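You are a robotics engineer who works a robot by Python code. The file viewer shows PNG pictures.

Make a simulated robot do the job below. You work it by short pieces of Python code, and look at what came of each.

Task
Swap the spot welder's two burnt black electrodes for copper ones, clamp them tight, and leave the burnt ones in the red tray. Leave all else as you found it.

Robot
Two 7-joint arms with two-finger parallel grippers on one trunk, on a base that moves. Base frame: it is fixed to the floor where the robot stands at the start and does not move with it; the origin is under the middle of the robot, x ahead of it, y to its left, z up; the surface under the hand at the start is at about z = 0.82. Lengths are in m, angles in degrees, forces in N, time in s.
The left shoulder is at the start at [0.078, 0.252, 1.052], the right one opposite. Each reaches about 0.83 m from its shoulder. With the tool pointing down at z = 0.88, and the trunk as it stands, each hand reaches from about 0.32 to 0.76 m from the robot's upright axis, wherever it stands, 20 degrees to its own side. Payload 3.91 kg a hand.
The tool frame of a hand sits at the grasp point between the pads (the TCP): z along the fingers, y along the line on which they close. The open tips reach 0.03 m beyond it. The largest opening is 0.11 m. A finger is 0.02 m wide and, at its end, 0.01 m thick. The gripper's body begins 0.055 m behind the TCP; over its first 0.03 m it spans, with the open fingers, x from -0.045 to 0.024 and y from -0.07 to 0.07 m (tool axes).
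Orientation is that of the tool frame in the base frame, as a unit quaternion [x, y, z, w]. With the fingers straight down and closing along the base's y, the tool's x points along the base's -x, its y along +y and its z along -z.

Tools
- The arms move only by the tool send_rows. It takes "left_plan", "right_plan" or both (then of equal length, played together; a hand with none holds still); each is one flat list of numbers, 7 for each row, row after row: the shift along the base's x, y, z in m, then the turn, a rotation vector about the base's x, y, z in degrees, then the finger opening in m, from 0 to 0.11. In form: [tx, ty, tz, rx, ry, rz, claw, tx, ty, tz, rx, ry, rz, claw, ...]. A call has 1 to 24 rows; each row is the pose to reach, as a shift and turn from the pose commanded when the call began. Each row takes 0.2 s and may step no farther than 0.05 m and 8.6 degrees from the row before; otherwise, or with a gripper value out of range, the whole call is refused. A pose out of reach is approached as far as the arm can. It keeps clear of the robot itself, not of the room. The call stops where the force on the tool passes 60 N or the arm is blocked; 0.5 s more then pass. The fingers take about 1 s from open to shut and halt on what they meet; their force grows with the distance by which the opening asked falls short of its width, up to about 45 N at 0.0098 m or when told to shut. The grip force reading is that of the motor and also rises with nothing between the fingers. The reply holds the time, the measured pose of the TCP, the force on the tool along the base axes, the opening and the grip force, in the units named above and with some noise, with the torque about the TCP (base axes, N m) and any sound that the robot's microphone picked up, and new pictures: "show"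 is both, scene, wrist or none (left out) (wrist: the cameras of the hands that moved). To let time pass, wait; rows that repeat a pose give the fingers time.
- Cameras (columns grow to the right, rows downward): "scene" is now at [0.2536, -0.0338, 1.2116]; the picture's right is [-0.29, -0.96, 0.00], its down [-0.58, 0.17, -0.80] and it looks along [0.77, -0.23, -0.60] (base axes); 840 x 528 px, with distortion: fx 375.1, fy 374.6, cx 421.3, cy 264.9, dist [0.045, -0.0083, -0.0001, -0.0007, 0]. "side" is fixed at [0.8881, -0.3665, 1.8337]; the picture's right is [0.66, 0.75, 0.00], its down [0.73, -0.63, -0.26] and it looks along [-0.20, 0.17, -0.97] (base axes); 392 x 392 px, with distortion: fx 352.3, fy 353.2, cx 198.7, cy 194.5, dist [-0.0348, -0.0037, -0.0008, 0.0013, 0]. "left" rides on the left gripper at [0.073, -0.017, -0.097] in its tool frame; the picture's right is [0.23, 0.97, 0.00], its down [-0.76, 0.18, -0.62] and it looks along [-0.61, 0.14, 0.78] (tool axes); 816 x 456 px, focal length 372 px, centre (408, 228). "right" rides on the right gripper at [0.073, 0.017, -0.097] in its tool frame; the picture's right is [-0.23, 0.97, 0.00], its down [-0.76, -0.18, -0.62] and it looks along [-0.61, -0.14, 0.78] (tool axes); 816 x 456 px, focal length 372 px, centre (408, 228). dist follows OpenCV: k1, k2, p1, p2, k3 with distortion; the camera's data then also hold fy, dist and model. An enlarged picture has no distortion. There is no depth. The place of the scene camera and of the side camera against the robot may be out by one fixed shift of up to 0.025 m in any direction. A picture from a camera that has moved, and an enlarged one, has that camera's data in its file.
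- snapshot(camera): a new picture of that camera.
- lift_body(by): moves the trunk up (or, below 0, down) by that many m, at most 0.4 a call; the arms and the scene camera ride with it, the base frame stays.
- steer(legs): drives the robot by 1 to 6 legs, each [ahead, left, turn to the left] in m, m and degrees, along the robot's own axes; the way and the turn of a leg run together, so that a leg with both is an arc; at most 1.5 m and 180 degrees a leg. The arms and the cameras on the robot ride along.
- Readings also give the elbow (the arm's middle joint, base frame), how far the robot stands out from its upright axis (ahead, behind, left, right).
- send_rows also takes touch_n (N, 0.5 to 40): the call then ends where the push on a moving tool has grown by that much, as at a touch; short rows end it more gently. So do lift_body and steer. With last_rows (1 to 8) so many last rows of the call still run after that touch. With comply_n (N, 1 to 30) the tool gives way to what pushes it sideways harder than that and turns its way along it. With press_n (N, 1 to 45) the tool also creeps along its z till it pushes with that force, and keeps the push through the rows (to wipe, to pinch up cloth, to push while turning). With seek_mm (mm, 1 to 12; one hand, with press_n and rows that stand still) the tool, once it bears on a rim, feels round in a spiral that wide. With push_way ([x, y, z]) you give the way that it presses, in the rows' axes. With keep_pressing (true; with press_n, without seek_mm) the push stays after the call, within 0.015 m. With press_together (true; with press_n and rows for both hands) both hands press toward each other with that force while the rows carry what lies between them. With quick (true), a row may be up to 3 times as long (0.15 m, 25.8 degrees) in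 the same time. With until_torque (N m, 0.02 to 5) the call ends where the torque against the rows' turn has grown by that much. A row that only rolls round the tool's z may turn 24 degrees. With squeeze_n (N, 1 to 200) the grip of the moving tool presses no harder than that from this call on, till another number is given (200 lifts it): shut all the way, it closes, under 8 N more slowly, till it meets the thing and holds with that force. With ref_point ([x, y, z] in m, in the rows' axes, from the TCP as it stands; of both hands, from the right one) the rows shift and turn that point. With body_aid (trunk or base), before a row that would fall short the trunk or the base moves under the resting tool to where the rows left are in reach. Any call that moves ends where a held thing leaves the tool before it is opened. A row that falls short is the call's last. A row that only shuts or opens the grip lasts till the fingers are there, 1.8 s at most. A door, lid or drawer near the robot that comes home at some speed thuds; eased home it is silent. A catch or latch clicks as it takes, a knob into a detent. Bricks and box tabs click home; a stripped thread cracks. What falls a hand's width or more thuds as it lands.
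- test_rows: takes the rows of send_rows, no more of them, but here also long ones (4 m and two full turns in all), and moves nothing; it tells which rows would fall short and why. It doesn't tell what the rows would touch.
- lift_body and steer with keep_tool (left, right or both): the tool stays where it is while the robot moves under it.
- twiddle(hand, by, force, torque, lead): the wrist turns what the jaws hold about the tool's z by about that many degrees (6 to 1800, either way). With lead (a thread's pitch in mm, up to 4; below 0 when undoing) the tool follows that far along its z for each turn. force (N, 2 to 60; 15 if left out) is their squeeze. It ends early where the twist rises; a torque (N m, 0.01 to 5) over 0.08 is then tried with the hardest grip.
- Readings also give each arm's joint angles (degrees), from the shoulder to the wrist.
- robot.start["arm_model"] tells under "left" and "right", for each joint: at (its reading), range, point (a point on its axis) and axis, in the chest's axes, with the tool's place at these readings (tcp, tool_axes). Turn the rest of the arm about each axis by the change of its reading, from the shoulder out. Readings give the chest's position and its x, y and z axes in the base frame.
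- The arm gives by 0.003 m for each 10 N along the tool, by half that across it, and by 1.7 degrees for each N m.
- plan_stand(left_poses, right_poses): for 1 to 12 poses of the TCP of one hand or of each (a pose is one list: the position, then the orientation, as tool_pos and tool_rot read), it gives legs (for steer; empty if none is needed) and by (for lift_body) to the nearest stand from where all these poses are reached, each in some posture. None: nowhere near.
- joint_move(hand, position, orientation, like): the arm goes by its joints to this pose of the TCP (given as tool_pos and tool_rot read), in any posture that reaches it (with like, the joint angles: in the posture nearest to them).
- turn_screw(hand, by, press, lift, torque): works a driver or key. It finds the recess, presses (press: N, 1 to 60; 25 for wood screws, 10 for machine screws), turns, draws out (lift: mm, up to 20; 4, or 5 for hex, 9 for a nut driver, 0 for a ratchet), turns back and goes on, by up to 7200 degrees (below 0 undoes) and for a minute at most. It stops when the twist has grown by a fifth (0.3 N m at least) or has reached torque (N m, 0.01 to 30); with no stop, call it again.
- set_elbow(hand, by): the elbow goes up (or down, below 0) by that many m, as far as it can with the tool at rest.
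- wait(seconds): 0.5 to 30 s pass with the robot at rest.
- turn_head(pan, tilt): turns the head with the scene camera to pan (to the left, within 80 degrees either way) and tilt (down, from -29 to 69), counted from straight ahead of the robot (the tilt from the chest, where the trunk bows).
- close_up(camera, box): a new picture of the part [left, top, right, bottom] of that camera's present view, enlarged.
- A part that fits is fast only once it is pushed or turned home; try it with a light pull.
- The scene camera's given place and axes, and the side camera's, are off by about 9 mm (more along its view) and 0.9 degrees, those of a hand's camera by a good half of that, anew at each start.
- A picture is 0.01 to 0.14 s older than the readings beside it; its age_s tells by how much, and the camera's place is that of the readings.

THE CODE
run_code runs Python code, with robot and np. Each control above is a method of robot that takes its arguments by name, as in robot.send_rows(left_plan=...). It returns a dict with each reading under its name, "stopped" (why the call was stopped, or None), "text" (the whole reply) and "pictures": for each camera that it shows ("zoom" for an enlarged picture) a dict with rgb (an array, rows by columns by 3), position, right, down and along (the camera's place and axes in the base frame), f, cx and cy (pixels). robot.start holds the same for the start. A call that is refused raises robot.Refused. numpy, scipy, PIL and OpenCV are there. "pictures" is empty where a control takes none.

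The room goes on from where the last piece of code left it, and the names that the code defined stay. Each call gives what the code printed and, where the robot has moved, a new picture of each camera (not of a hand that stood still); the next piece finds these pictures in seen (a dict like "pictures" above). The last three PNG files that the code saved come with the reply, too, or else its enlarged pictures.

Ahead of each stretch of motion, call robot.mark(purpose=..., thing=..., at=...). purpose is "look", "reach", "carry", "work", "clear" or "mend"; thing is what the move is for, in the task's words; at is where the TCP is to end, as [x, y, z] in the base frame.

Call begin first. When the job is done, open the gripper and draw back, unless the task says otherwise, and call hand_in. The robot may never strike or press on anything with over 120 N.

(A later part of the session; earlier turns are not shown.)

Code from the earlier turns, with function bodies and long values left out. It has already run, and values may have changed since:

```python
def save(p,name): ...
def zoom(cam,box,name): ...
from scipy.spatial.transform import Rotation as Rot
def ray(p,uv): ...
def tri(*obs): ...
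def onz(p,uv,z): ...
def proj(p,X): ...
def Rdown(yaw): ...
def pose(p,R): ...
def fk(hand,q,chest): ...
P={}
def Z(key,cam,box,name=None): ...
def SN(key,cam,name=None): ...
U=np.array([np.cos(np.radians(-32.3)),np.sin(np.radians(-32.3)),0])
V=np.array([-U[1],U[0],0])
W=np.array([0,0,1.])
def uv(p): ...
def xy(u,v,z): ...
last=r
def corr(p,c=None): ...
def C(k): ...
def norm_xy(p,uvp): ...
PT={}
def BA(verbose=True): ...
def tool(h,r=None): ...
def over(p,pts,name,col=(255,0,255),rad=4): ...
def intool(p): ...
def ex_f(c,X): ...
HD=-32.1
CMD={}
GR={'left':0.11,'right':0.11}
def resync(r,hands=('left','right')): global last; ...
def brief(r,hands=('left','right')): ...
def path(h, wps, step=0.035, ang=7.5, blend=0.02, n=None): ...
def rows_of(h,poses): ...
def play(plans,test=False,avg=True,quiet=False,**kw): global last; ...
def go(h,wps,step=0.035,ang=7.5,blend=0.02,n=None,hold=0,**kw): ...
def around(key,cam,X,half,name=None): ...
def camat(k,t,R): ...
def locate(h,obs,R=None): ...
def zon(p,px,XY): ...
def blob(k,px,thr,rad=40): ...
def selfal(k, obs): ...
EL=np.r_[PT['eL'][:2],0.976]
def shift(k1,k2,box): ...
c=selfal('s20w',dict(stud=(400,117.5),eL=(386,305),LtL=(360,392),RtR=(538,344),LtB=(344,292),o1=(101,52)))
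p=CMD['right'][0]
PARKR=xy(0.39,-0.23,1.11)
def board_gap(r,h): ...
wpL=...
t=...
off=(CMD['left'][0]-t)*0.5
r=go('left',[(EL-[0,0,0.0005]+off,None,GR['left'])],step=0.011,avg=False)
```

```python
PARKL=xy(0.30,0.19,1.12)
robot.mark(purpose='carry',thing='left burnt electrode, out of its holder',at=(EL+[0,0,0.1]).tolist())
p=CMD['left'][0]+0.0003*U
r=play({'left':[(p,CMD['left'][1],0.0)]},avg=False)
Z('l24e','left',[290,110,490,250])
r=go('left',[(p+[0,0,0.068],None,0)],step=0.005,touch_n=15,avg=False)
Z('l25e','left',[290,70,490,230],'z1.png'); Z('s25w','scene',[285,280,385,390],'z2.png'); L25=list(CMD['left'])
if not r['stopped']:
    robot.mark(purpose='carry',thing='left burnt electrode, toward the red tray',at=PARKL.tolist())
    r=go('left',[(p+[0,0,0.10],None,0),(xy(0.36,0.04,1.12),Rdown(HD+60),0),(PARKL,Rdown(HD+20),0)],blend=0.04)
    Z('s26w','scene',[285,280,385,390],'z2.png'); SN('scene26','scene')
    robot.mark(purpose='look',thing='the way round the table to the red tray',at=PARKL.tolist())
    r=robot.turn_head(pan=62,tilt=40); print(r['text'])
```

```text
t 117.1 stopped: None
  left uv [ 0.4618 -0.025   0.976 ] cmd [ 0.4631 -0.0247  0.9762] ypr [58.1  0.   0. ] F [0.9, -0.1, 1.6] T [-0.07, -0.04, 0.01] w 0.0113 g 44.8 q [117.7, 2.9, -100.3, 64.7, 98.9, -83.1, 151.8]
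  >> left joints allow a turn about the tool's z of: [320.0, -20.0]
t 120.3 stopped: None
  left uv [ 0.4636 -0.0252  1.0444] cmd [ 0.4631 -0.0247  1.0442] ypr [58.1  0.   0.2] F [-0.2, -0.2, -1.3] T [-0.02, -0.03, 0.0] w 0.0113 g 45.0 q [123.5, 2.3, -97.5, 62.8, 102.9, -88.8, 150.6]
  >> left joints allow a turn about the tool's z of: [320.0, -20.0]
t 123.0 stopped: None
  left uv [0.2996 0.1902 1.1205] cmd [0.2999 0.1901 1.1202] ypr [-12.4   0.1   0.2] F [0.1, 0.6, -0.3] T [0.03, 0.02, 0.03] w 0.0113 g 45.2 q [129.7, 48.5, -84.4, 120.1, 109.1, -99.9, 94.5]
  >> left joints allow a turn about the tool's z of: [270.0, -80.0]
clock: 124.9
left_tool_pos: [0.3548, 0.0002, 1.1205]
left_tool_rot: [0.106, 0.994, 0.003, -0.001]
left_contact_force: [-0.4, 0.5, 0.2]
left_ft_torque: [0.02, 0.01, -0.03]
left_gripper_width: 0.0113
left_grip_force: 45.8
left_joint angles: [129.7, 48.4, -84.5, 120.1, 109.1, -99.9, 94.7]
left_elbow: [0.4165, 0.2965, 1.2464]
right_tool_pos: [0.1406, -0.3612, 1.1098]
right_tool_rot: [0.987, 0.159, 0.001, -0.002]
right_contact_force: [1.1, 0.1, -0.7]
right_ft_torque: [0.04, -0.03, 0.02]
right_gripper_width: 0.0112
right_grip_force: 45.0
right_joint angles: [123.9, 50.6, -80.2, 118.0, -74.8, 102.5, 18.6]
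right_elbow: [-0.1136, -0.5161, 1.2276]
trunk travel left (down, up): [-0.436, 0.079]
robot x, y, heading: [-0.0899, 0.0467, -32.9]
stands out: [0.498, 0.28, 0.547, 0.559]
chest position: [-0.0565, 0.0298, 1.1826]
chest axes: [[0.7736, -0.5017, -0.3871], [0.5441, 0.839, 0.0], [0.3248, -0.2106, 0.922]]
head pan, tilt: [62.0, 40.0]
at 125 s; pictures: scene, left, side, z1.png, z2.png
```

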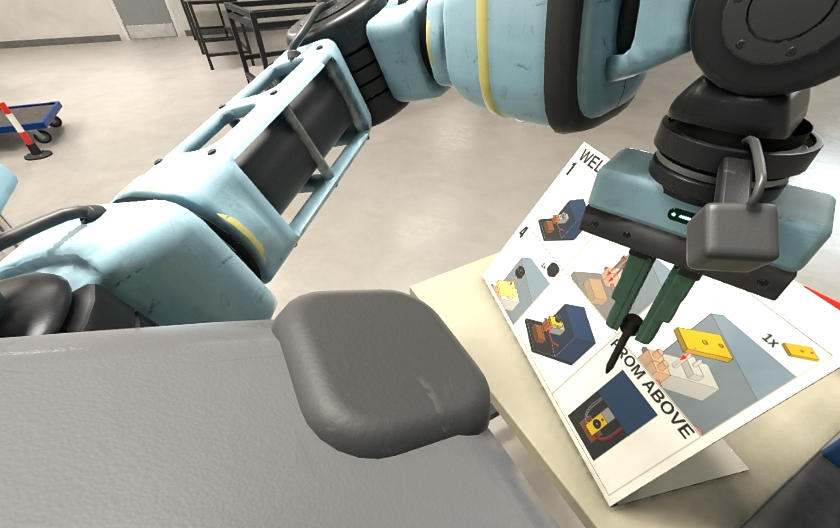

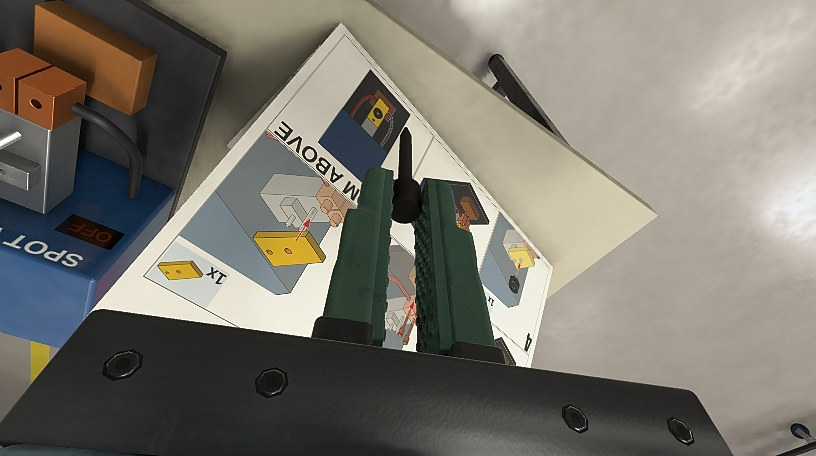

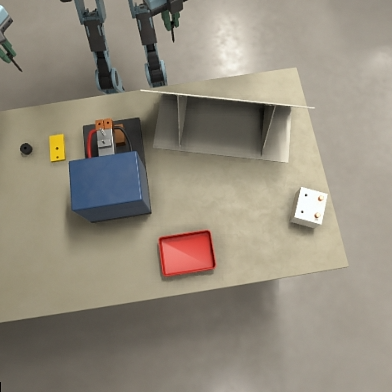

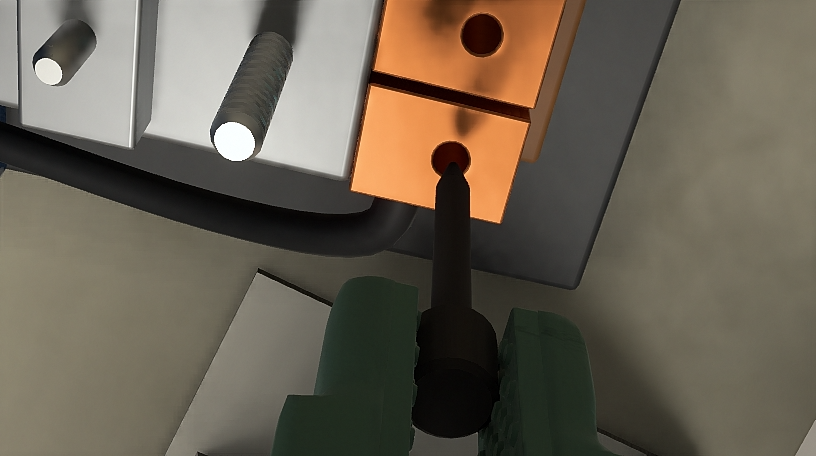

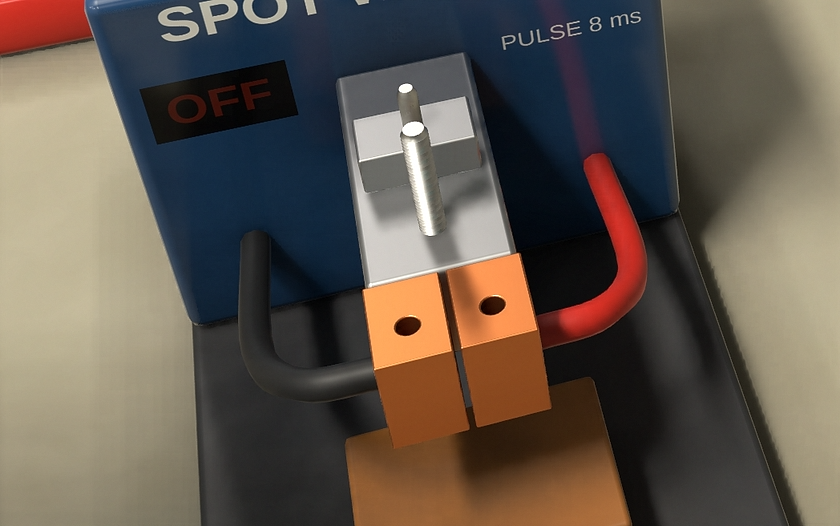

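```python
resync(r)
c=selfal('s26w',dict(stud=(413,128.5),pin=(406,88.5),LtL=(374,369),RtR=(538,328),LtB=(362,289),o1=(139,88)))
PT['hL']=onz(c,(407.5,326),0.943); print('holes',uv(PT['hL']),uv(onz(c,(492.5,305.5),0.943)))
SN('left27','left'); print('leg foot',uv(onz(C('left27'),(495,60),0)))
Z('d27tray','side',[145,210,230,295],'z1.png'); save(P['l2rack'],'z2.png')
for px in ((297,68),(347,266),(0,321)): print('table',uv(onz(C('side0'),px,0.818)))
for px in ((158,237),(210,230),(215,267),(162,277)): print('tray',uv(onz(C('side0'),px,0.84)))
print('tray corner',tri((C('side0'),(214,266)),(C('left2'),(331,291))),tri((C('side0'),(209,231)),(C('left2'),(339,234))))
print('rack corner',tri((C('d1rack'),(93,273)),(C('left2'),(493,290))),'head',tri((C('d1rack'),(247,259)),(C('left2'),(532,305))))
for px in ((272,149),(247,259)): print(uv(onz(C('d1rack'),px,0.90)))
def sim(legs,s):
    x,y,th=s; out=[]
    for a,l,t in legs:
        for i in range(100):
            m=np.radians(th+t/200); x+=(a*np.cos(m)-l*np.sin(m))/100; y+=(a*np.sin(m)+l*np.cos(m))/100; th+=t/100
        out.append((round(x,3),round(y,3),round(th,1)))
    return out
def leg(s,e):
    t=e[2]-s[2]; m=np.radians(s[2]+t/2); d=np.array(e[:2])-s[:2]; k=1/np.sinc(np.radians(t)/2/np.pi)
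    return [float(k*(d[0]*np.cos(m)+d[1]*np.sin(m))),float(k*(-d[0]*np.sin(m)+d[1]*np.cos(m))),float(t)]
def stand(r=None):
    x,y,h=(r or last)['robot x, y, heading']; return np.r_[uv([x,y]),h+32.3]
print(stand())
```

```text
shift [-0.657  -0.0471  0.0027] [-0.5 -1.3 -0.8 -1.8 -1.2  0.1 -0.4  0.7  2.1  1.2  1.   1.1 -0.3 -0.   0. ]
holes [ 0.4631 -0.0249  0.943 ] [ 0.4633 -0.049   0.943 ]
leg foot [0.3268 0.5414 0.    ]
table [0.2963 0.5889 0.818 ]
table [0.9493 0.5859 0.818 ]
table [ 0.9515 -0.4067  0.818 ]
tray [0.7871 0.0653 0.84  ]
tray [0.7899 0.215  0.84  ]
tray [0.8945 0.2122 0.84  ]
tray [0.8992 0.0624 0.84  ]
tray corner (array([ 0.8671, -0.2973,  0.844 ]), [0.0024, 0.0024]) (array([ 0.7808, -0.2423,  0.8216]), [0.0002, 0.0002])
rack corner (array([ 0.9133, -0.0455,  0.8788]), [0.0004, 0.0004]) head (array([0.9515, 0.0037, 0.8906]), [0.0006, 0.0006])
[0.7588 0.5305 0.9   ]
[0.8036 0.5087 0.9   ]
[-0.1009 -0.0086 -0.6   ]
at 125 s; pictures: z1.png, z2.png
```

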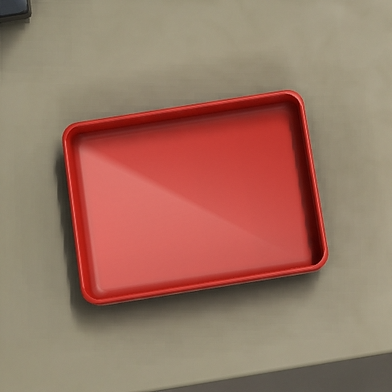

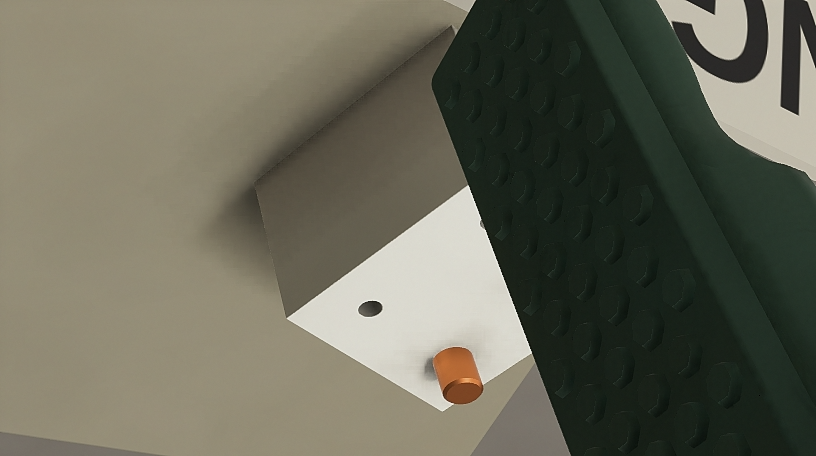

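```python
HOME=stand().copy()
WAY=[HOME,np.array([-0.10,0.62,0.]),np.array([0.33,1.0,-90.]),np.array([0.88,0.99,-90.]),np.array([1.21,0.75,-132.])]
legs=[leg(WAY[i],WAY[i+1]) for i in range(4)]; print(np.round(legs,3),sim(legs,HOME))
TRAY=xy(0.843,0.139,0.822)
robot.mark(purpose='carry',thing='both burnt electrodes, to the red tray',at=(TRAY+[0,0,0.065]).tolist())
r=robot.steer(legs=legs); resync(r); print(r['text'],stand())
if not r['stopped']:
    robot.mark(purpose='look',thing='red tray and rack of copper electrodes',at=r['left_tool_pos'])
    r=robot.turn_head(pan=0,tilt=42); resync(r)
```

```text
[[ -0.002   0.629   0.6  ]
 [  0.039   0.636 -90.   ]
 [  0.01    0.55    0.   ]
 [  0.108   0.403 -42.   ]] [(np.float64(-0.1), np.float64(0.62), np.float64(-0.0)), (np.float64(0.33), np.float64(1.0), np.float64(-90.0)), (np.float64(0.88), np.float64(0.99), np.float64(-90.0)), (np.float64(1.21), np.float64(0.75), np.float64(-132.0))]
clock: 145.2
left_tool_pos: [1.1032, -0.3354, 1.1211]
left_tool_rot: [0.949, 0.316, 0.0, 0.001]
left_contact_force: [0.1, -0.4, -1.0]
left_ft_torque: [-0.04, 0.01, -0.01]
left_gripper_width: 0.0113
left_grip_force: 44.8
left_joint angles: [129.7, 48.4, -84.5, 120.1, 109.1, -99.9, 94.7]
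left_elbow: [1.286, -0.5744, 1.249]
right_tool_pos: [0.9712, 0.0646, 1.1108]
right_tool_rot: [-0.554, 0.833, -0.001, -0.001]
right_contact_force: [0.0, 1.0, -0.1]
right_ft_torque: [-0.01, -0.02, 0.04]
right_gripper_width: 0.0112
right_grip_force: 45.4
right_joint angles: [123.9, 50.6, -80.2, 118.0, -74.8, 102.5, 18.6]
right_elbow: [1.0232, 0.3579, 1.2241]
trunk travel left (down, up): [-0.435, 0.079]
robot x, y, heading: [1.4309, -0.0321, -163.6]
stands out: [0.498, 0.28, 0.546, 0.559]
chest position: [1.3947, -0.0428, 1.1826]
chest axes: [[-0.886, -0.2552, -0.387], [0.2765, -0.961, 0.0007], [-0.3721, -0.1064, 0.9221]]
head pan, tilt: [62.0, 40.0]
cut short: leg 2 [   1.2266    0.7375 -131.3   ]
at 147 s; pictures: scene, right, left, side
```

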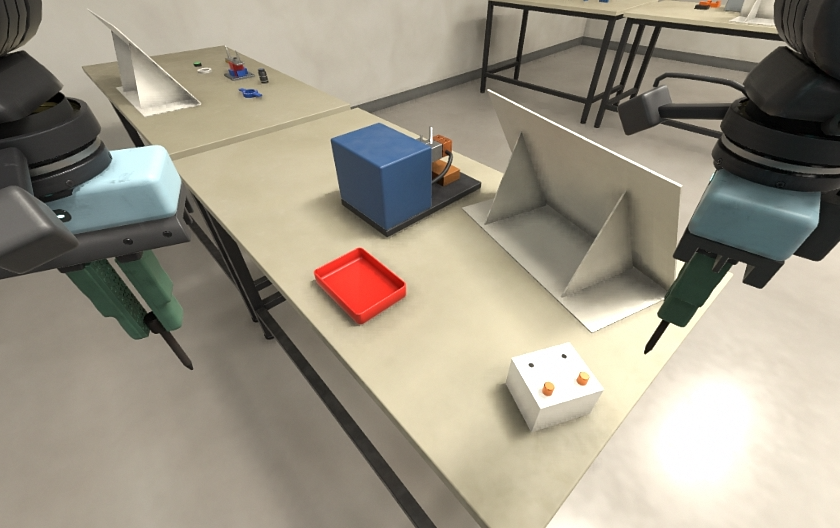

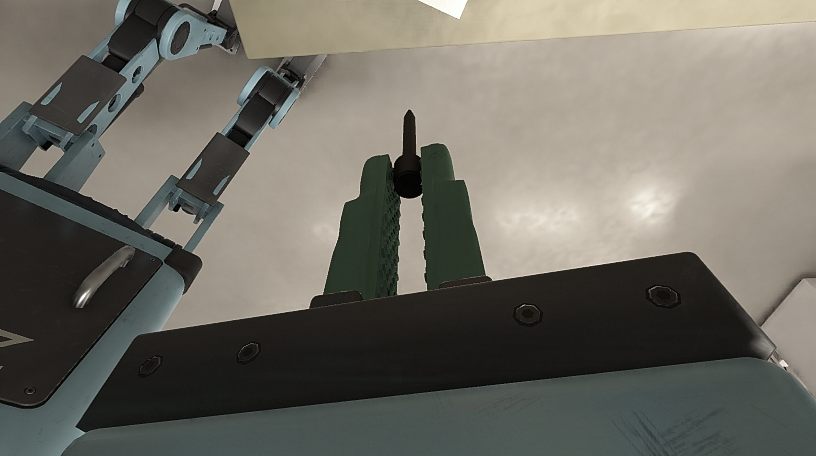

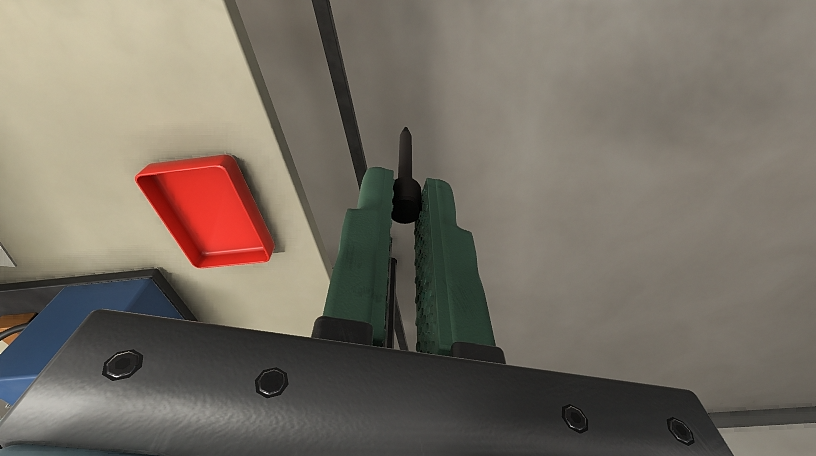

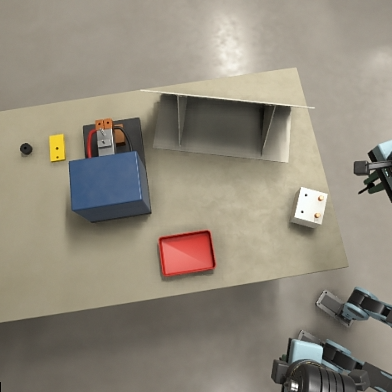

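```python
SN('scene28','scene');SN('left28','left');SN('right28','right')
Z('s28rack','scene',[500,335,610,435],'z1.png'); Z('s28tray','scene',[305,238,415,330],'z2.png'); Z('l28tray','left',[120,140,290,280],'z3.png')
```

```text
at 147 s; pictures: z1.png, z2.png, z3.png
```

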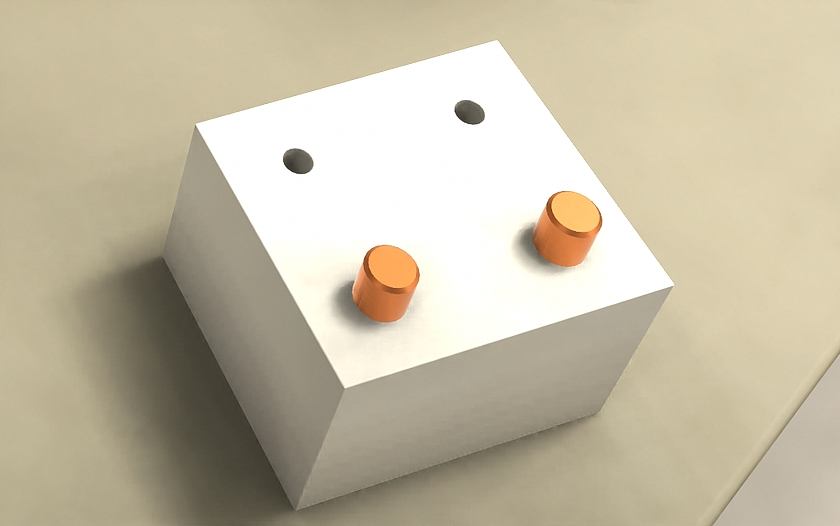

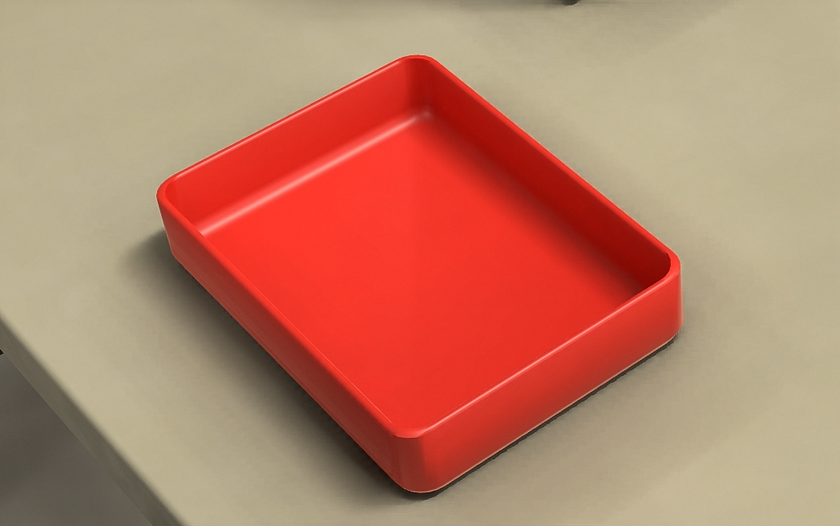

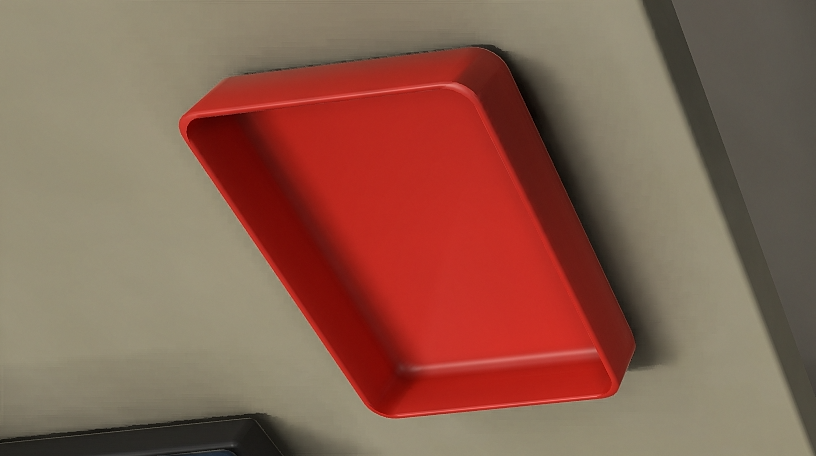

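```python
RK=dict(A=((196,124),(93,273),(287,318)),B=((498,41),(138,78),None),Cc=((673,285),(310,124),None),D=((345,388),(271,322),(443,411)),c1=((391,266),(247,259),(463,394)),c2=((575,211),(272,149),None),k1=((298,161),(145,240),(370,309)),k2=((470,112),(168.5,131),None),A0=((162,256),(59,301),(255,184)),D0=((296,510),(223,347),None))
for n,(a,b,c_) in RK.items():
    X,e=tri((C('s28rack'),a),(C('d1rack'),b)); s=''
    if c_: X2,e2=tri((C('s28rack'),a),(C('l2rack'),c_)); s=(uv(X2),e2)
    print(n,uv(X),e,s)
print('Cc right',tri((C('s28rack'),(673,285)),(C('right28'),(460,18))),'D',tri((C('s28rack'),(345,388)),(C('right28'),(460,18))))
for a,b,c_ in (((157,195),(616,395),(86,302)),((414,54),(385,417),(64,129)),((680,262),(179,124),(297,92)),((406,438),(470,88),(326,266))):
    X,e=tri((C('s28tray'),a),(C('l28tray'),b),(C('d27tray'),c_)); print('tray rim',uv(X),e)
def Rlean(az,lean,camup):
    d=np.cos(np.radians(az))*U+np.sin(np.radians(az))*V; l=np.radians(lean)
    z=d*np.sin(l)-W*np.cos(l); x=(d*np.cos(l)+W*np.sin(l))*(1 if camup else -1)
    return Rot.from_matrix(np.array([x,np.cross(z,x),z]).T)
TIP=np.array([0,0,0.0935])
brief(last)
```

```text
A [0.8013 0.4441 0.8886] [0.0044, 0.0044] (array([0.797 , 0.4439, 0.88  ]), [0.0056, 0.0056])
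B [0.7201 0.4817 0.888 ] [0.0049, 0.0049] 
Cc [0.7516 0.5496 0.8879] [0.0051, 0.0051] 
D [0.8334 0.5125 0.8901] [0.0046, 0.0046] (array([0.8284, 0.5127, 0.8795]), [0.0055, 0.0055])
c1 [0.8075 0.5042 0.9028] [0.0047, 0.0047] (array([0.8031, 0.5043, 0.8943]), [0.0054, 0.0054])
c2 [0.7629 0.5253 0.9033] [0.0048, 0.0048] 
k1 [0.7909 0.4686 0.8889] [0.0047, 0.0047] (array([0.7864, 0.4683, 0.8802]), [0.0054, 0.0054])
k2 [0.7454 0.4893 0.8882] [0.0048, 0.0048] 
A0 [0.802  0.4445 0.8265] [0.0046, 0.0046] (array([0.7975, 0.4443, 0.8163]), [0.0058, 0.0058])
D0 [0.8333 0.5121 0.8271] [0.0042, 0.0042] 
Cc right (array([0.9275, 0.0641, 0.8824]), [0.0045, 0.0045]) D (array([0.9317, 0.0378, 0.8205]), [0.0428, 0.0428])
tray rim [0.9001 0.0674 0.8491] [0.0044, 0.0016, 0.0035]
tray rim [0.7967 0.0655 0.8482] [0.0054, 0.0033, 0.0055]
tray rim [0.796  0.2104 0.8519] [0.0047, 0.0027, 0.005]
tray rim [0.9014 0.2118 0.8525] [0.0034, 0.0019, 0.0037]
t 146.9 stopped: None
  left uv [1.1121 0.3061 1.1201] cmd [1.1121 0.3061 1.1201] ypr [-143.2    0.1    0.1] F [-0.2, -0.4, 0.2] T [0.01, 0.02, -0.01] w 0.0113 g 45.2 q [129.7, 48.4, -84.5, 120.1, 109.1, -99.9, 94.7]
  right uv [0.7871 0.5721 1.1112] cmd [0.7871 0.5721 1.1112] ypr [67.3  0.   0. ] F [-0.2, -0.6, 0.3] T [-0.02, -0.01, -0.01] w 0.0112 g 44.3 q [123.9, 50.6, -80.2, 118.0, -74.8, 102.5, 18.6]
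at 147 s; pictures: none, as the robot has not moved
```

```python
RR=Rlean(260,57,True); tipR=xy(0.818,0.106,0.826); TR_=tipR-RR.apply(TIP)
RL=Rlean(250,54,False); tipL=xy(0.852,0.107,0.826); TL_=tipL-RL.apply(TIP)
wpR=[(TR_+[0,0,0.09]+0.02*V,RR,0),(TR_+[0,0,0.012],RR,0)]
wpL=[(TL_+[0,0,0.09]+0.02*V,RL,0),(TL_+[0,0,0.012],RL,0)]
a=go('right',wpR+[(TR_-[0,0,0.008],RR,0)],test=True); b=go('left',wpL+[(TL_-[0,0,0.008],RL,0)],test=True)
if 'every row is in reach' in a['text']:
    robot.mark(purpose='carry',thing='right burnt electrode, into the red tray',at=TR_.tolist())
    r=go('right',wpR)
    Z('s29tray','scene',[305,228,425,330],'z1.png')
    print(uv(r['right_elbow']))
```

```text
15 rows: every row is in reach
12 rows: every row is in reach
t 150.2 stopped: None
  right uv [0.8317 0.1816 0.889 ] cmd [0.8316 0.1824 0.889 ] ypr [47.7 57.3 -0.3] F [-0.4, 0.2, -0.1] T [-0.01, 0.01, 0.01] w 0.0112 g 45.5 q [89.8, 6.2, -86.0, 64.8, -153.7, 35.1, 52.6]
  >> right joints allow a turn about the tool's z of: [160.0, -300.0]
[0.7926 0.6356 1.0465]
at 150 s; pictures: scene, right, side, z1.png
```

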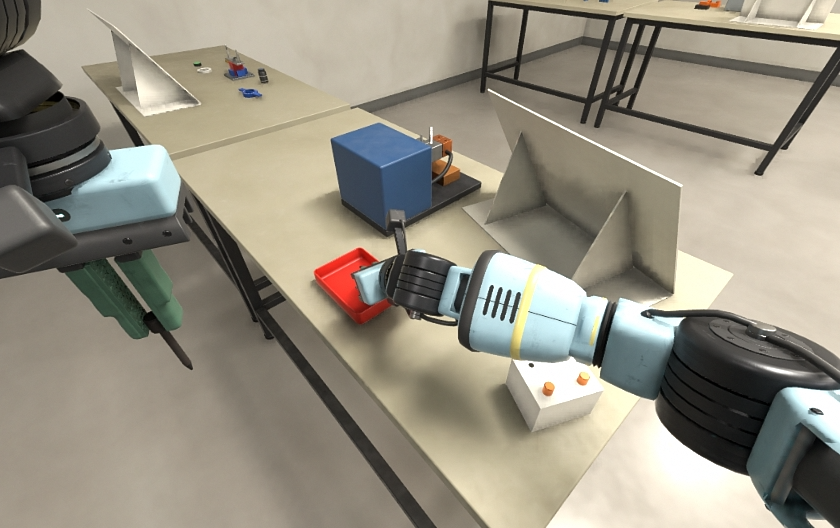

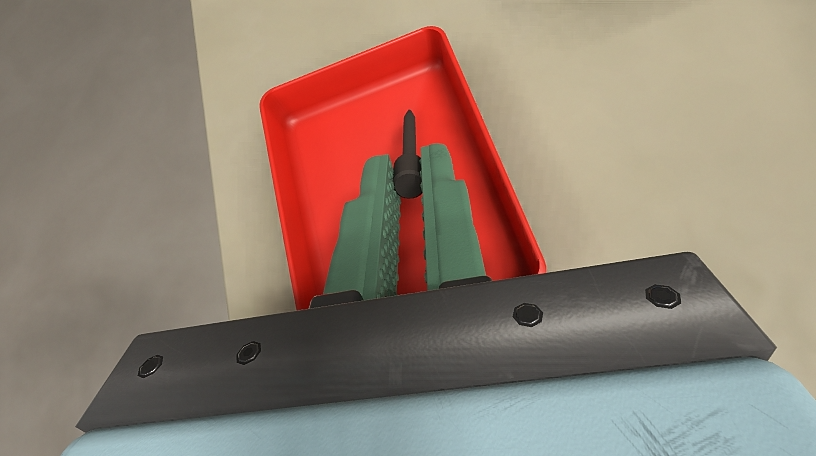

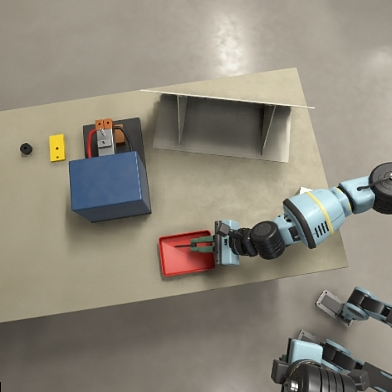

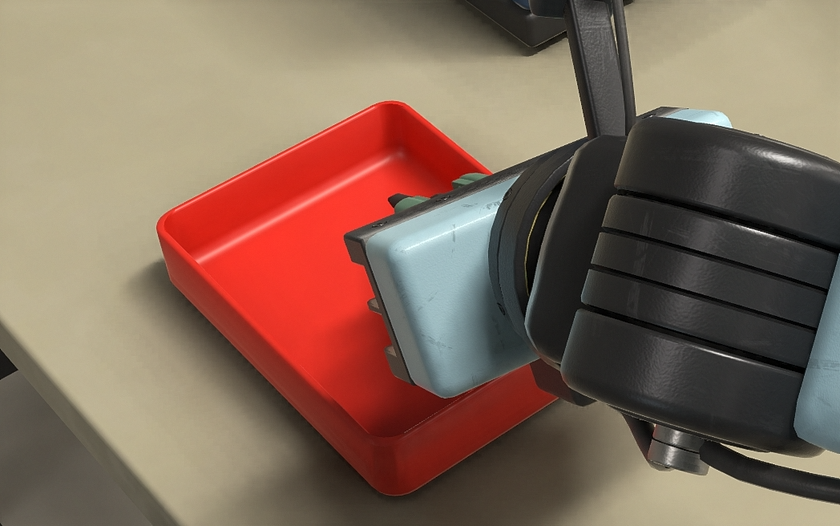

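```python
r=go('right',[(TR_-[0,0,0.004],RR,0)],step=0.002,touch_n=2)
robot.mark(purpose='clear',thing='right burnt electrode',at=(TR_+[0,0,0.06]).tolist())
r=go('right',[(None,None,0.024)],quiet=True)
SN('right30','right','z0.png')
C1=xy(0.803,0.510,0.896); C2=xy(0.758,0.531,0.896)
wp=[(TR_+[0,0,0.07]+0.03*V,None,0.024),(C2+[0,0,0.085]-0.02*V,Rdown(100),0.024),(C2+[0,0,0.052],Rdown(100),0.024)]
a=go('right',wp,test=True)
if 'every row is in reach' in a['text']:
    robot.mark(purpose='reach',thing='copper electrode in the rack',at=(C2+[0,0,0.018]).tolist())
    r=go('right',wp)
    SN('right31','right'); Z('r31','right',[290,30,570,220],'z1.png'); Z('s31rack','scene',[500,335,610,435],'z2.png')
```

```text
t 152.3 stopped: None
  right uv [0.831  0.185  0.8723] cmd [0.8314 0.1838 0.8727] ypr [48.  57.3  0.3] F [-0.6, 0.1, 1.3] T [-0.03, 0.12, 0.0] w 0.0112 g 45.4 q [88.0, 5.9, -85.7, 63.8, -156.1, 34.3, 53.2]
  >> right joints allow a turn about the tool's z of: [150.0, -290.0]
14 rows: every row is in reach
t 156.2 stopped: None
  right uv [0.7569 0.5311 0.9477] cmd [0.7578 0.531  0.9479] ypr [99.8 -0.2  0.3] F [0.0, 0.0, -0.2] T [0.01, 0.0, 0.02] w 0.0243 g 0.0 q [115.6, 47.0, -100.3, 111.2, -91.5, 81.8, -19.6]
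  >> right joints allow a turn about the tool's z of: [190.0, -150.0]
at 156 s; pictures: scene, right, side, z0.png, z1.png, z2.png
```

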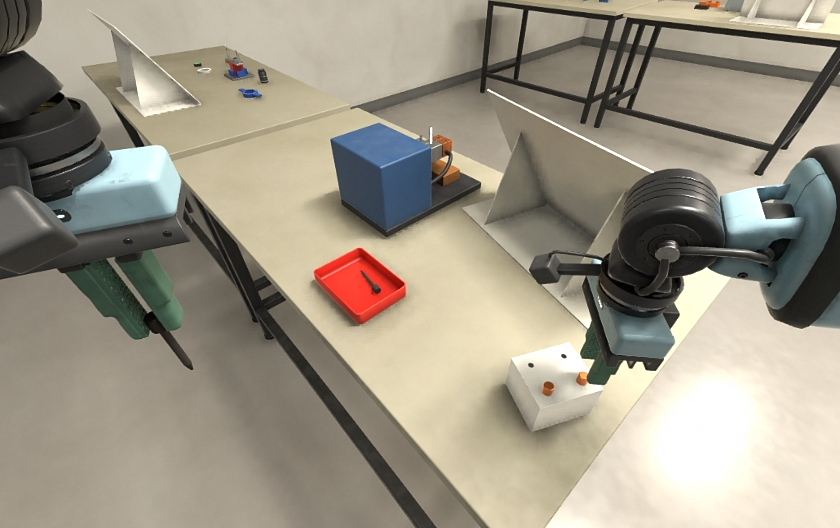

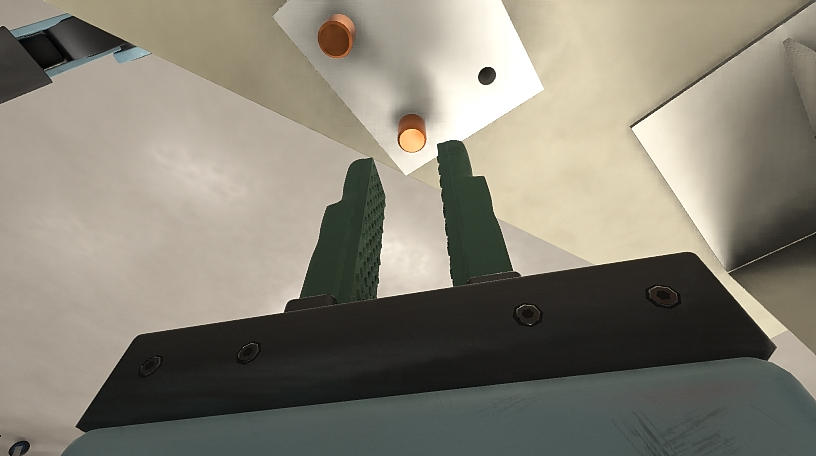

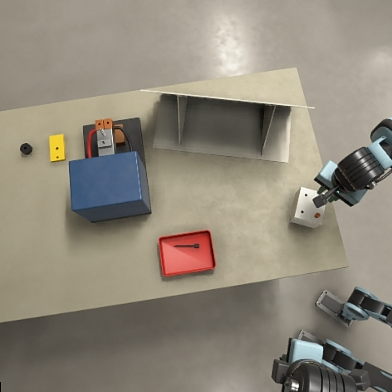

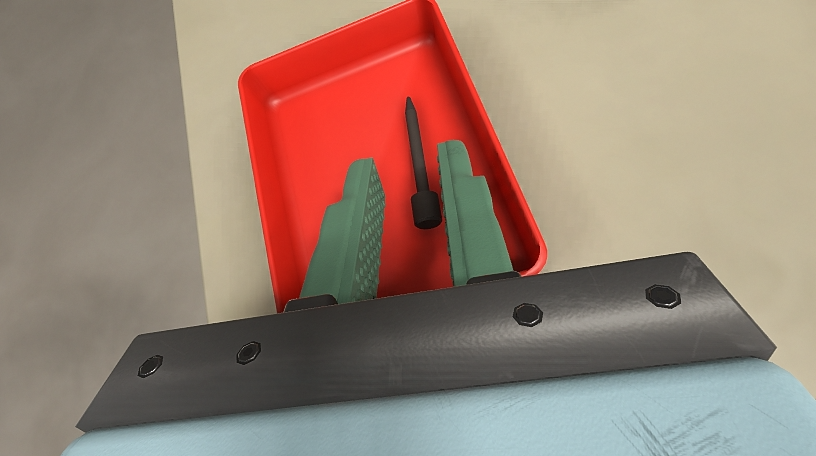

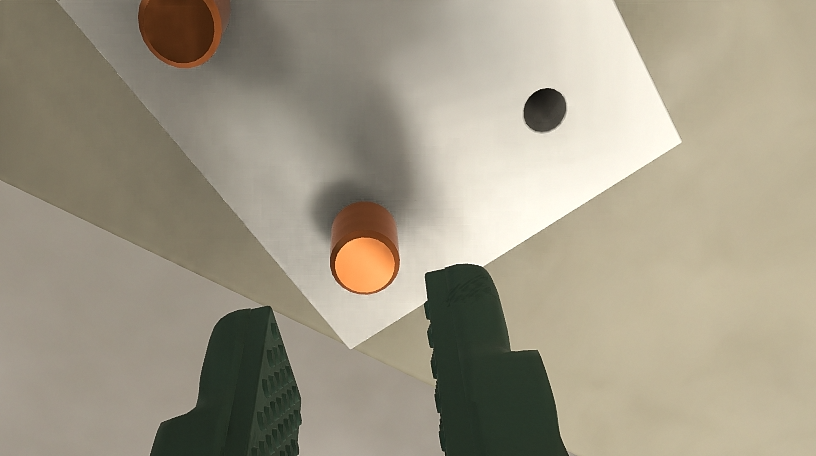

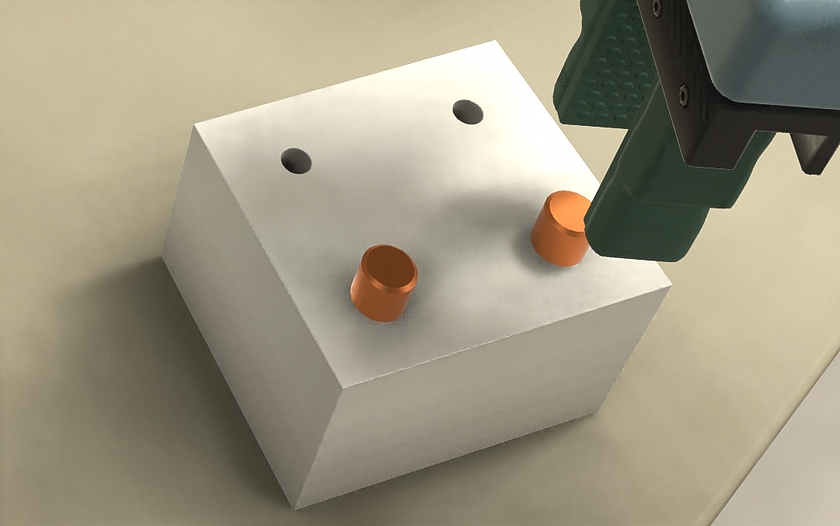

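```python
c31=camat('r31',*CMD['right']); f31=camat('right31',*CMD['right'])
X,e=tri((f31,(335,40)),(C('l2rack'),(463,394))); print('c1',uv(X),e)
X,e=tri((f31,(273,16)),(C('l2rack'),(443,411))); print('D',uv(X),e)
# rack scale from the head's diameter, measured on the burnt one
c17=camat('r17e',xy(0.463,-0.0501,0.977),Rdown(-122.2))
print('dia burnt',np.linalg.norm(onz(c17,(291.5,236),0.957)-onz(c17,(400.5,232),0.957)))
for z in (0.892,0.896,0.90):
    print(z,'dia',np.linalg.norm(onz(c31,(330,263),z-0.001)-onz(c31,(400.5,261),z-0.001)),uv(onz(c31,(365,265),z)),uv(onz(f31,(335,40),z)),
      'side',np.linalg.norm(onz(c31,(682,142),z-0.015)-onz(c31,(351,349),z-0.015)),np.linalg.norm(onz(f31,(273,16),z-0.015)-onz(c31,(351,349),z-0.015)))
for z in (0.881,):
    q=[onz(C('d1rack'),px,z) for px in ((138,78),(310,124),(271,322))]; print(np.linalg.norm(q[0]-q[1]),np.linalg.norm(q[2]-q[1]))
```

```text
c1 [0.8041 0.5094 0.892 ] [0.0018, 0.0018]
D [0.8303 0.5182 0.8765] [0.0021, 0.0021]
dia burnt 0.01284546263557173
0.892 dia 0.013537453024027181 [0.7579 0.5296 0.892 ] [0.8048 0.5078 0.892 ] side 0.0782792244624607 0.09293042728951356
0.896 dia 0.013196307608219124 [0.7589 0.528  0.896 ] [0.8046 0.5067 0.896 ] side 0.0764664648995737 0.09077838092077335
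0.9 dia 0.012855162192410953 [0.7598 0.5263 0.9   ] [0.8044 0.5055 0.9   ] side 0.0746537053366868 0.08862633455203314
0.07587284300320156 0.09037122827997984
at 156 s; pictures: none, as the robot has not moved
```

```python
C2=onz(c31,(365,265),0.897); C1=onz(f31,(335,40),0.897)
r=go('right',[(C2+[0,0,0.018],None,0.024)],step=0.005,touch_n=4,avg=False)
Z('r32e','right',[330,110,530,250]); SN('right32','right')
over(camat('r32e',*CMD['right']),[np.r_[CMD['right'][0][:2],0.897]],'z1.png')
```

```text
t 157.9 stopped: None
  right uv [0.7607 0.5283 0.9145] cmd [0.7591 0.5275 0.915 ] ypr [99.8 -0.2  0.3] F [0.4, -0.9, -0.4] T [-0.02, -0.02, 0.01] w 0.0243 g 0.0 q [112.1, 45.7, -101.6, 109.8, -94.9, 78.9, -19.0]
  >> right joints allow a turn about the tool's z of: [190.0, -150.0]
at 158 s; pictures: scene, right, side, z1.png
```

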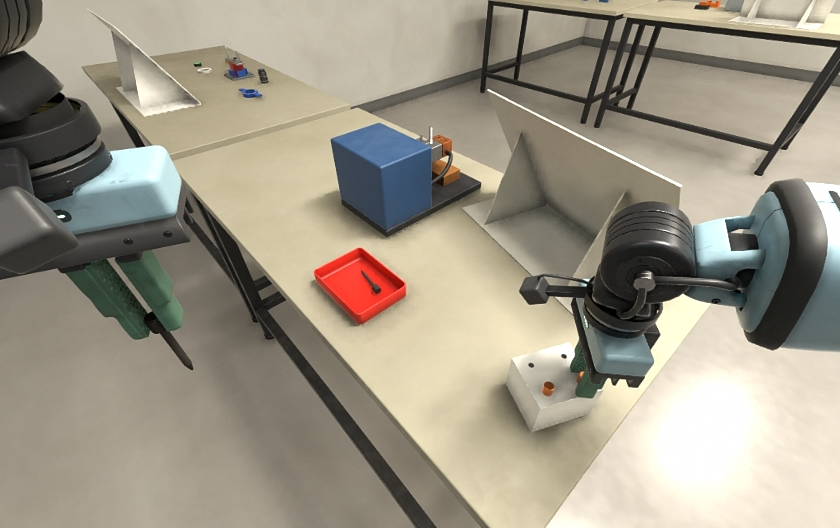

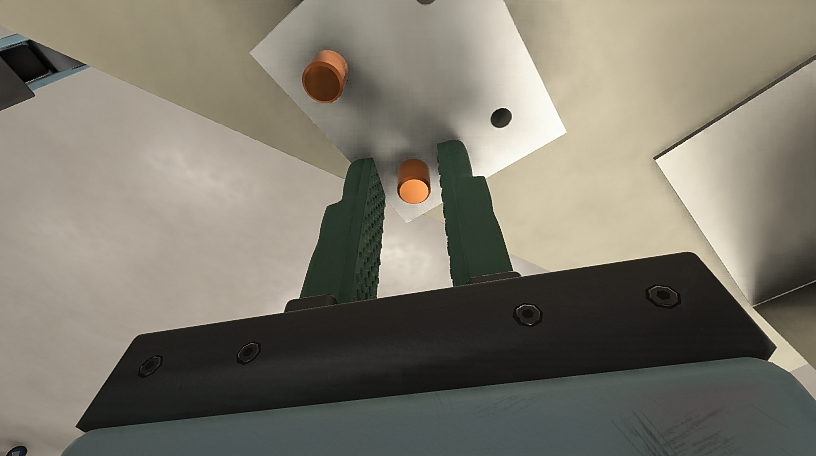

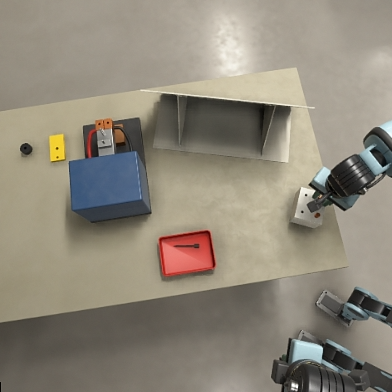

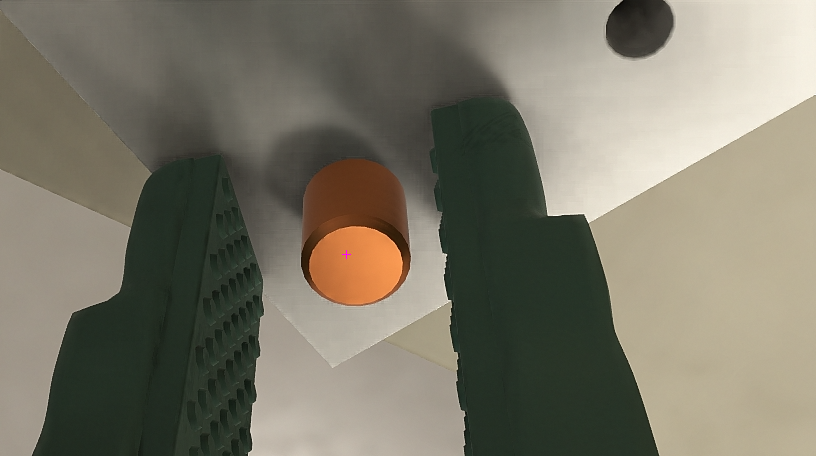

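```python
c=camat('r32e',*CMD['right']); d=onz(c,(356,265),0.897)-onz(c,(344,254),0.897); print(uv(d)*1e3)
C1=0.5*(C1+onz(camat('right32',*CMD['right']),(323,82),0.897)); print(uv(C1))
p=CMD['right'][0]+d*0.85
robot.mark(purpose='carry',thing='copper electrode, out of the rack',at=(p+[0,0,0.1]).tolist())
r=play({'right':[(p,CMD['right'][1],0.019),(p,CMD['right'][1],0.0)]},avg=False)
Z('r33e','right',[330,110,530,250],'z0.png')
r=go('right',[(p+[0,0,0.066],None,0)],step=0.005,touch_n=12,avg=False)
Z('r34e','right',[330,50,530,210],'z1.png')
if not r['stopped']:
    robot.mark(purpose='carry',thing='left burnt electrode, into the red tray',at=TL_.tolist())
    plL=path('left',wpL); plR=path('right',[(p+[0,0,0.11],None,0),(xy(0.785,0.60,1.11),Rdown(106),0)],n=len(plL))
    r=play({'left':plL,'right':plR})
    Z('s35tray','scene',[305,228,425,330],'z2.png')
```

```text
[-1.9951  0.6416  0.    ]
[0.8037 0.5066 0.897 ]
t 158.6 stopped: None
  right uv [0.757  0.5291 0.9143] cmd [0.7574 0.5281 0.915 ] ypr [99.8 -0.2  0.3] F [0.3, 0.1, -0.6] T [0.0, 0.0, 0.0] w 0.0114 g 45.1 q [112.0, 45.9, -101.6, 109.6, -94.9, 78.9, -19.4]
  >> right joints allow a turn about the tool's z of: [190.0, -150.0]
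t 161.8 stopped: None
  right uv [0.7588 0.529  0.9809] cmd [0.7574 0.5281 0.981 ] ypr [99.8 -0.2  0.3] F [-0.4, -0.4, -0.5] T [-0.03, 0.0, 0.01] w 0.0113 g 45.4 q [118.8, 46.8, -98.3, 111.1, -87.9, 85.0, -19.8]
  >> right joints allow a turn about the tool's z of: [190.0, -150.0]
t 164.5 stopped: None
  left uv [0.8801 0.1776 0.8938] cmd [0.879  0.1778 0.8934] ypr [-142.4  -54.1    0.1] F [1.0, 0.0, -0.2] T [0.01, -0.01, 0.04] w 0.0113 g 45.0 q [107.9, 14.0, -113.7, 82.8, 31.9, -76.7, 111.7]
  right uv [0.7861 0.6006 1.1104] cmd [0.7852 0.6001 1.1101] ypr [106.1  -0.2  -0. ] F [-0.1, -0.3, -1.1] T [0.02, -0.01, 0.0] w 0.0113 g 45.3 q [132.0, 55.7, -89.0, 122.6, -71.7, 98.3, -21.8]
  >> left joints allow a turn about the tool's z of: [300.0, -130.0]
  >> right joints allow a turn about the tool's z of: [200.0, -150.0]
at 164 s; pictures: scene, right, left, side, z0.png, z1.png, z2.png
```

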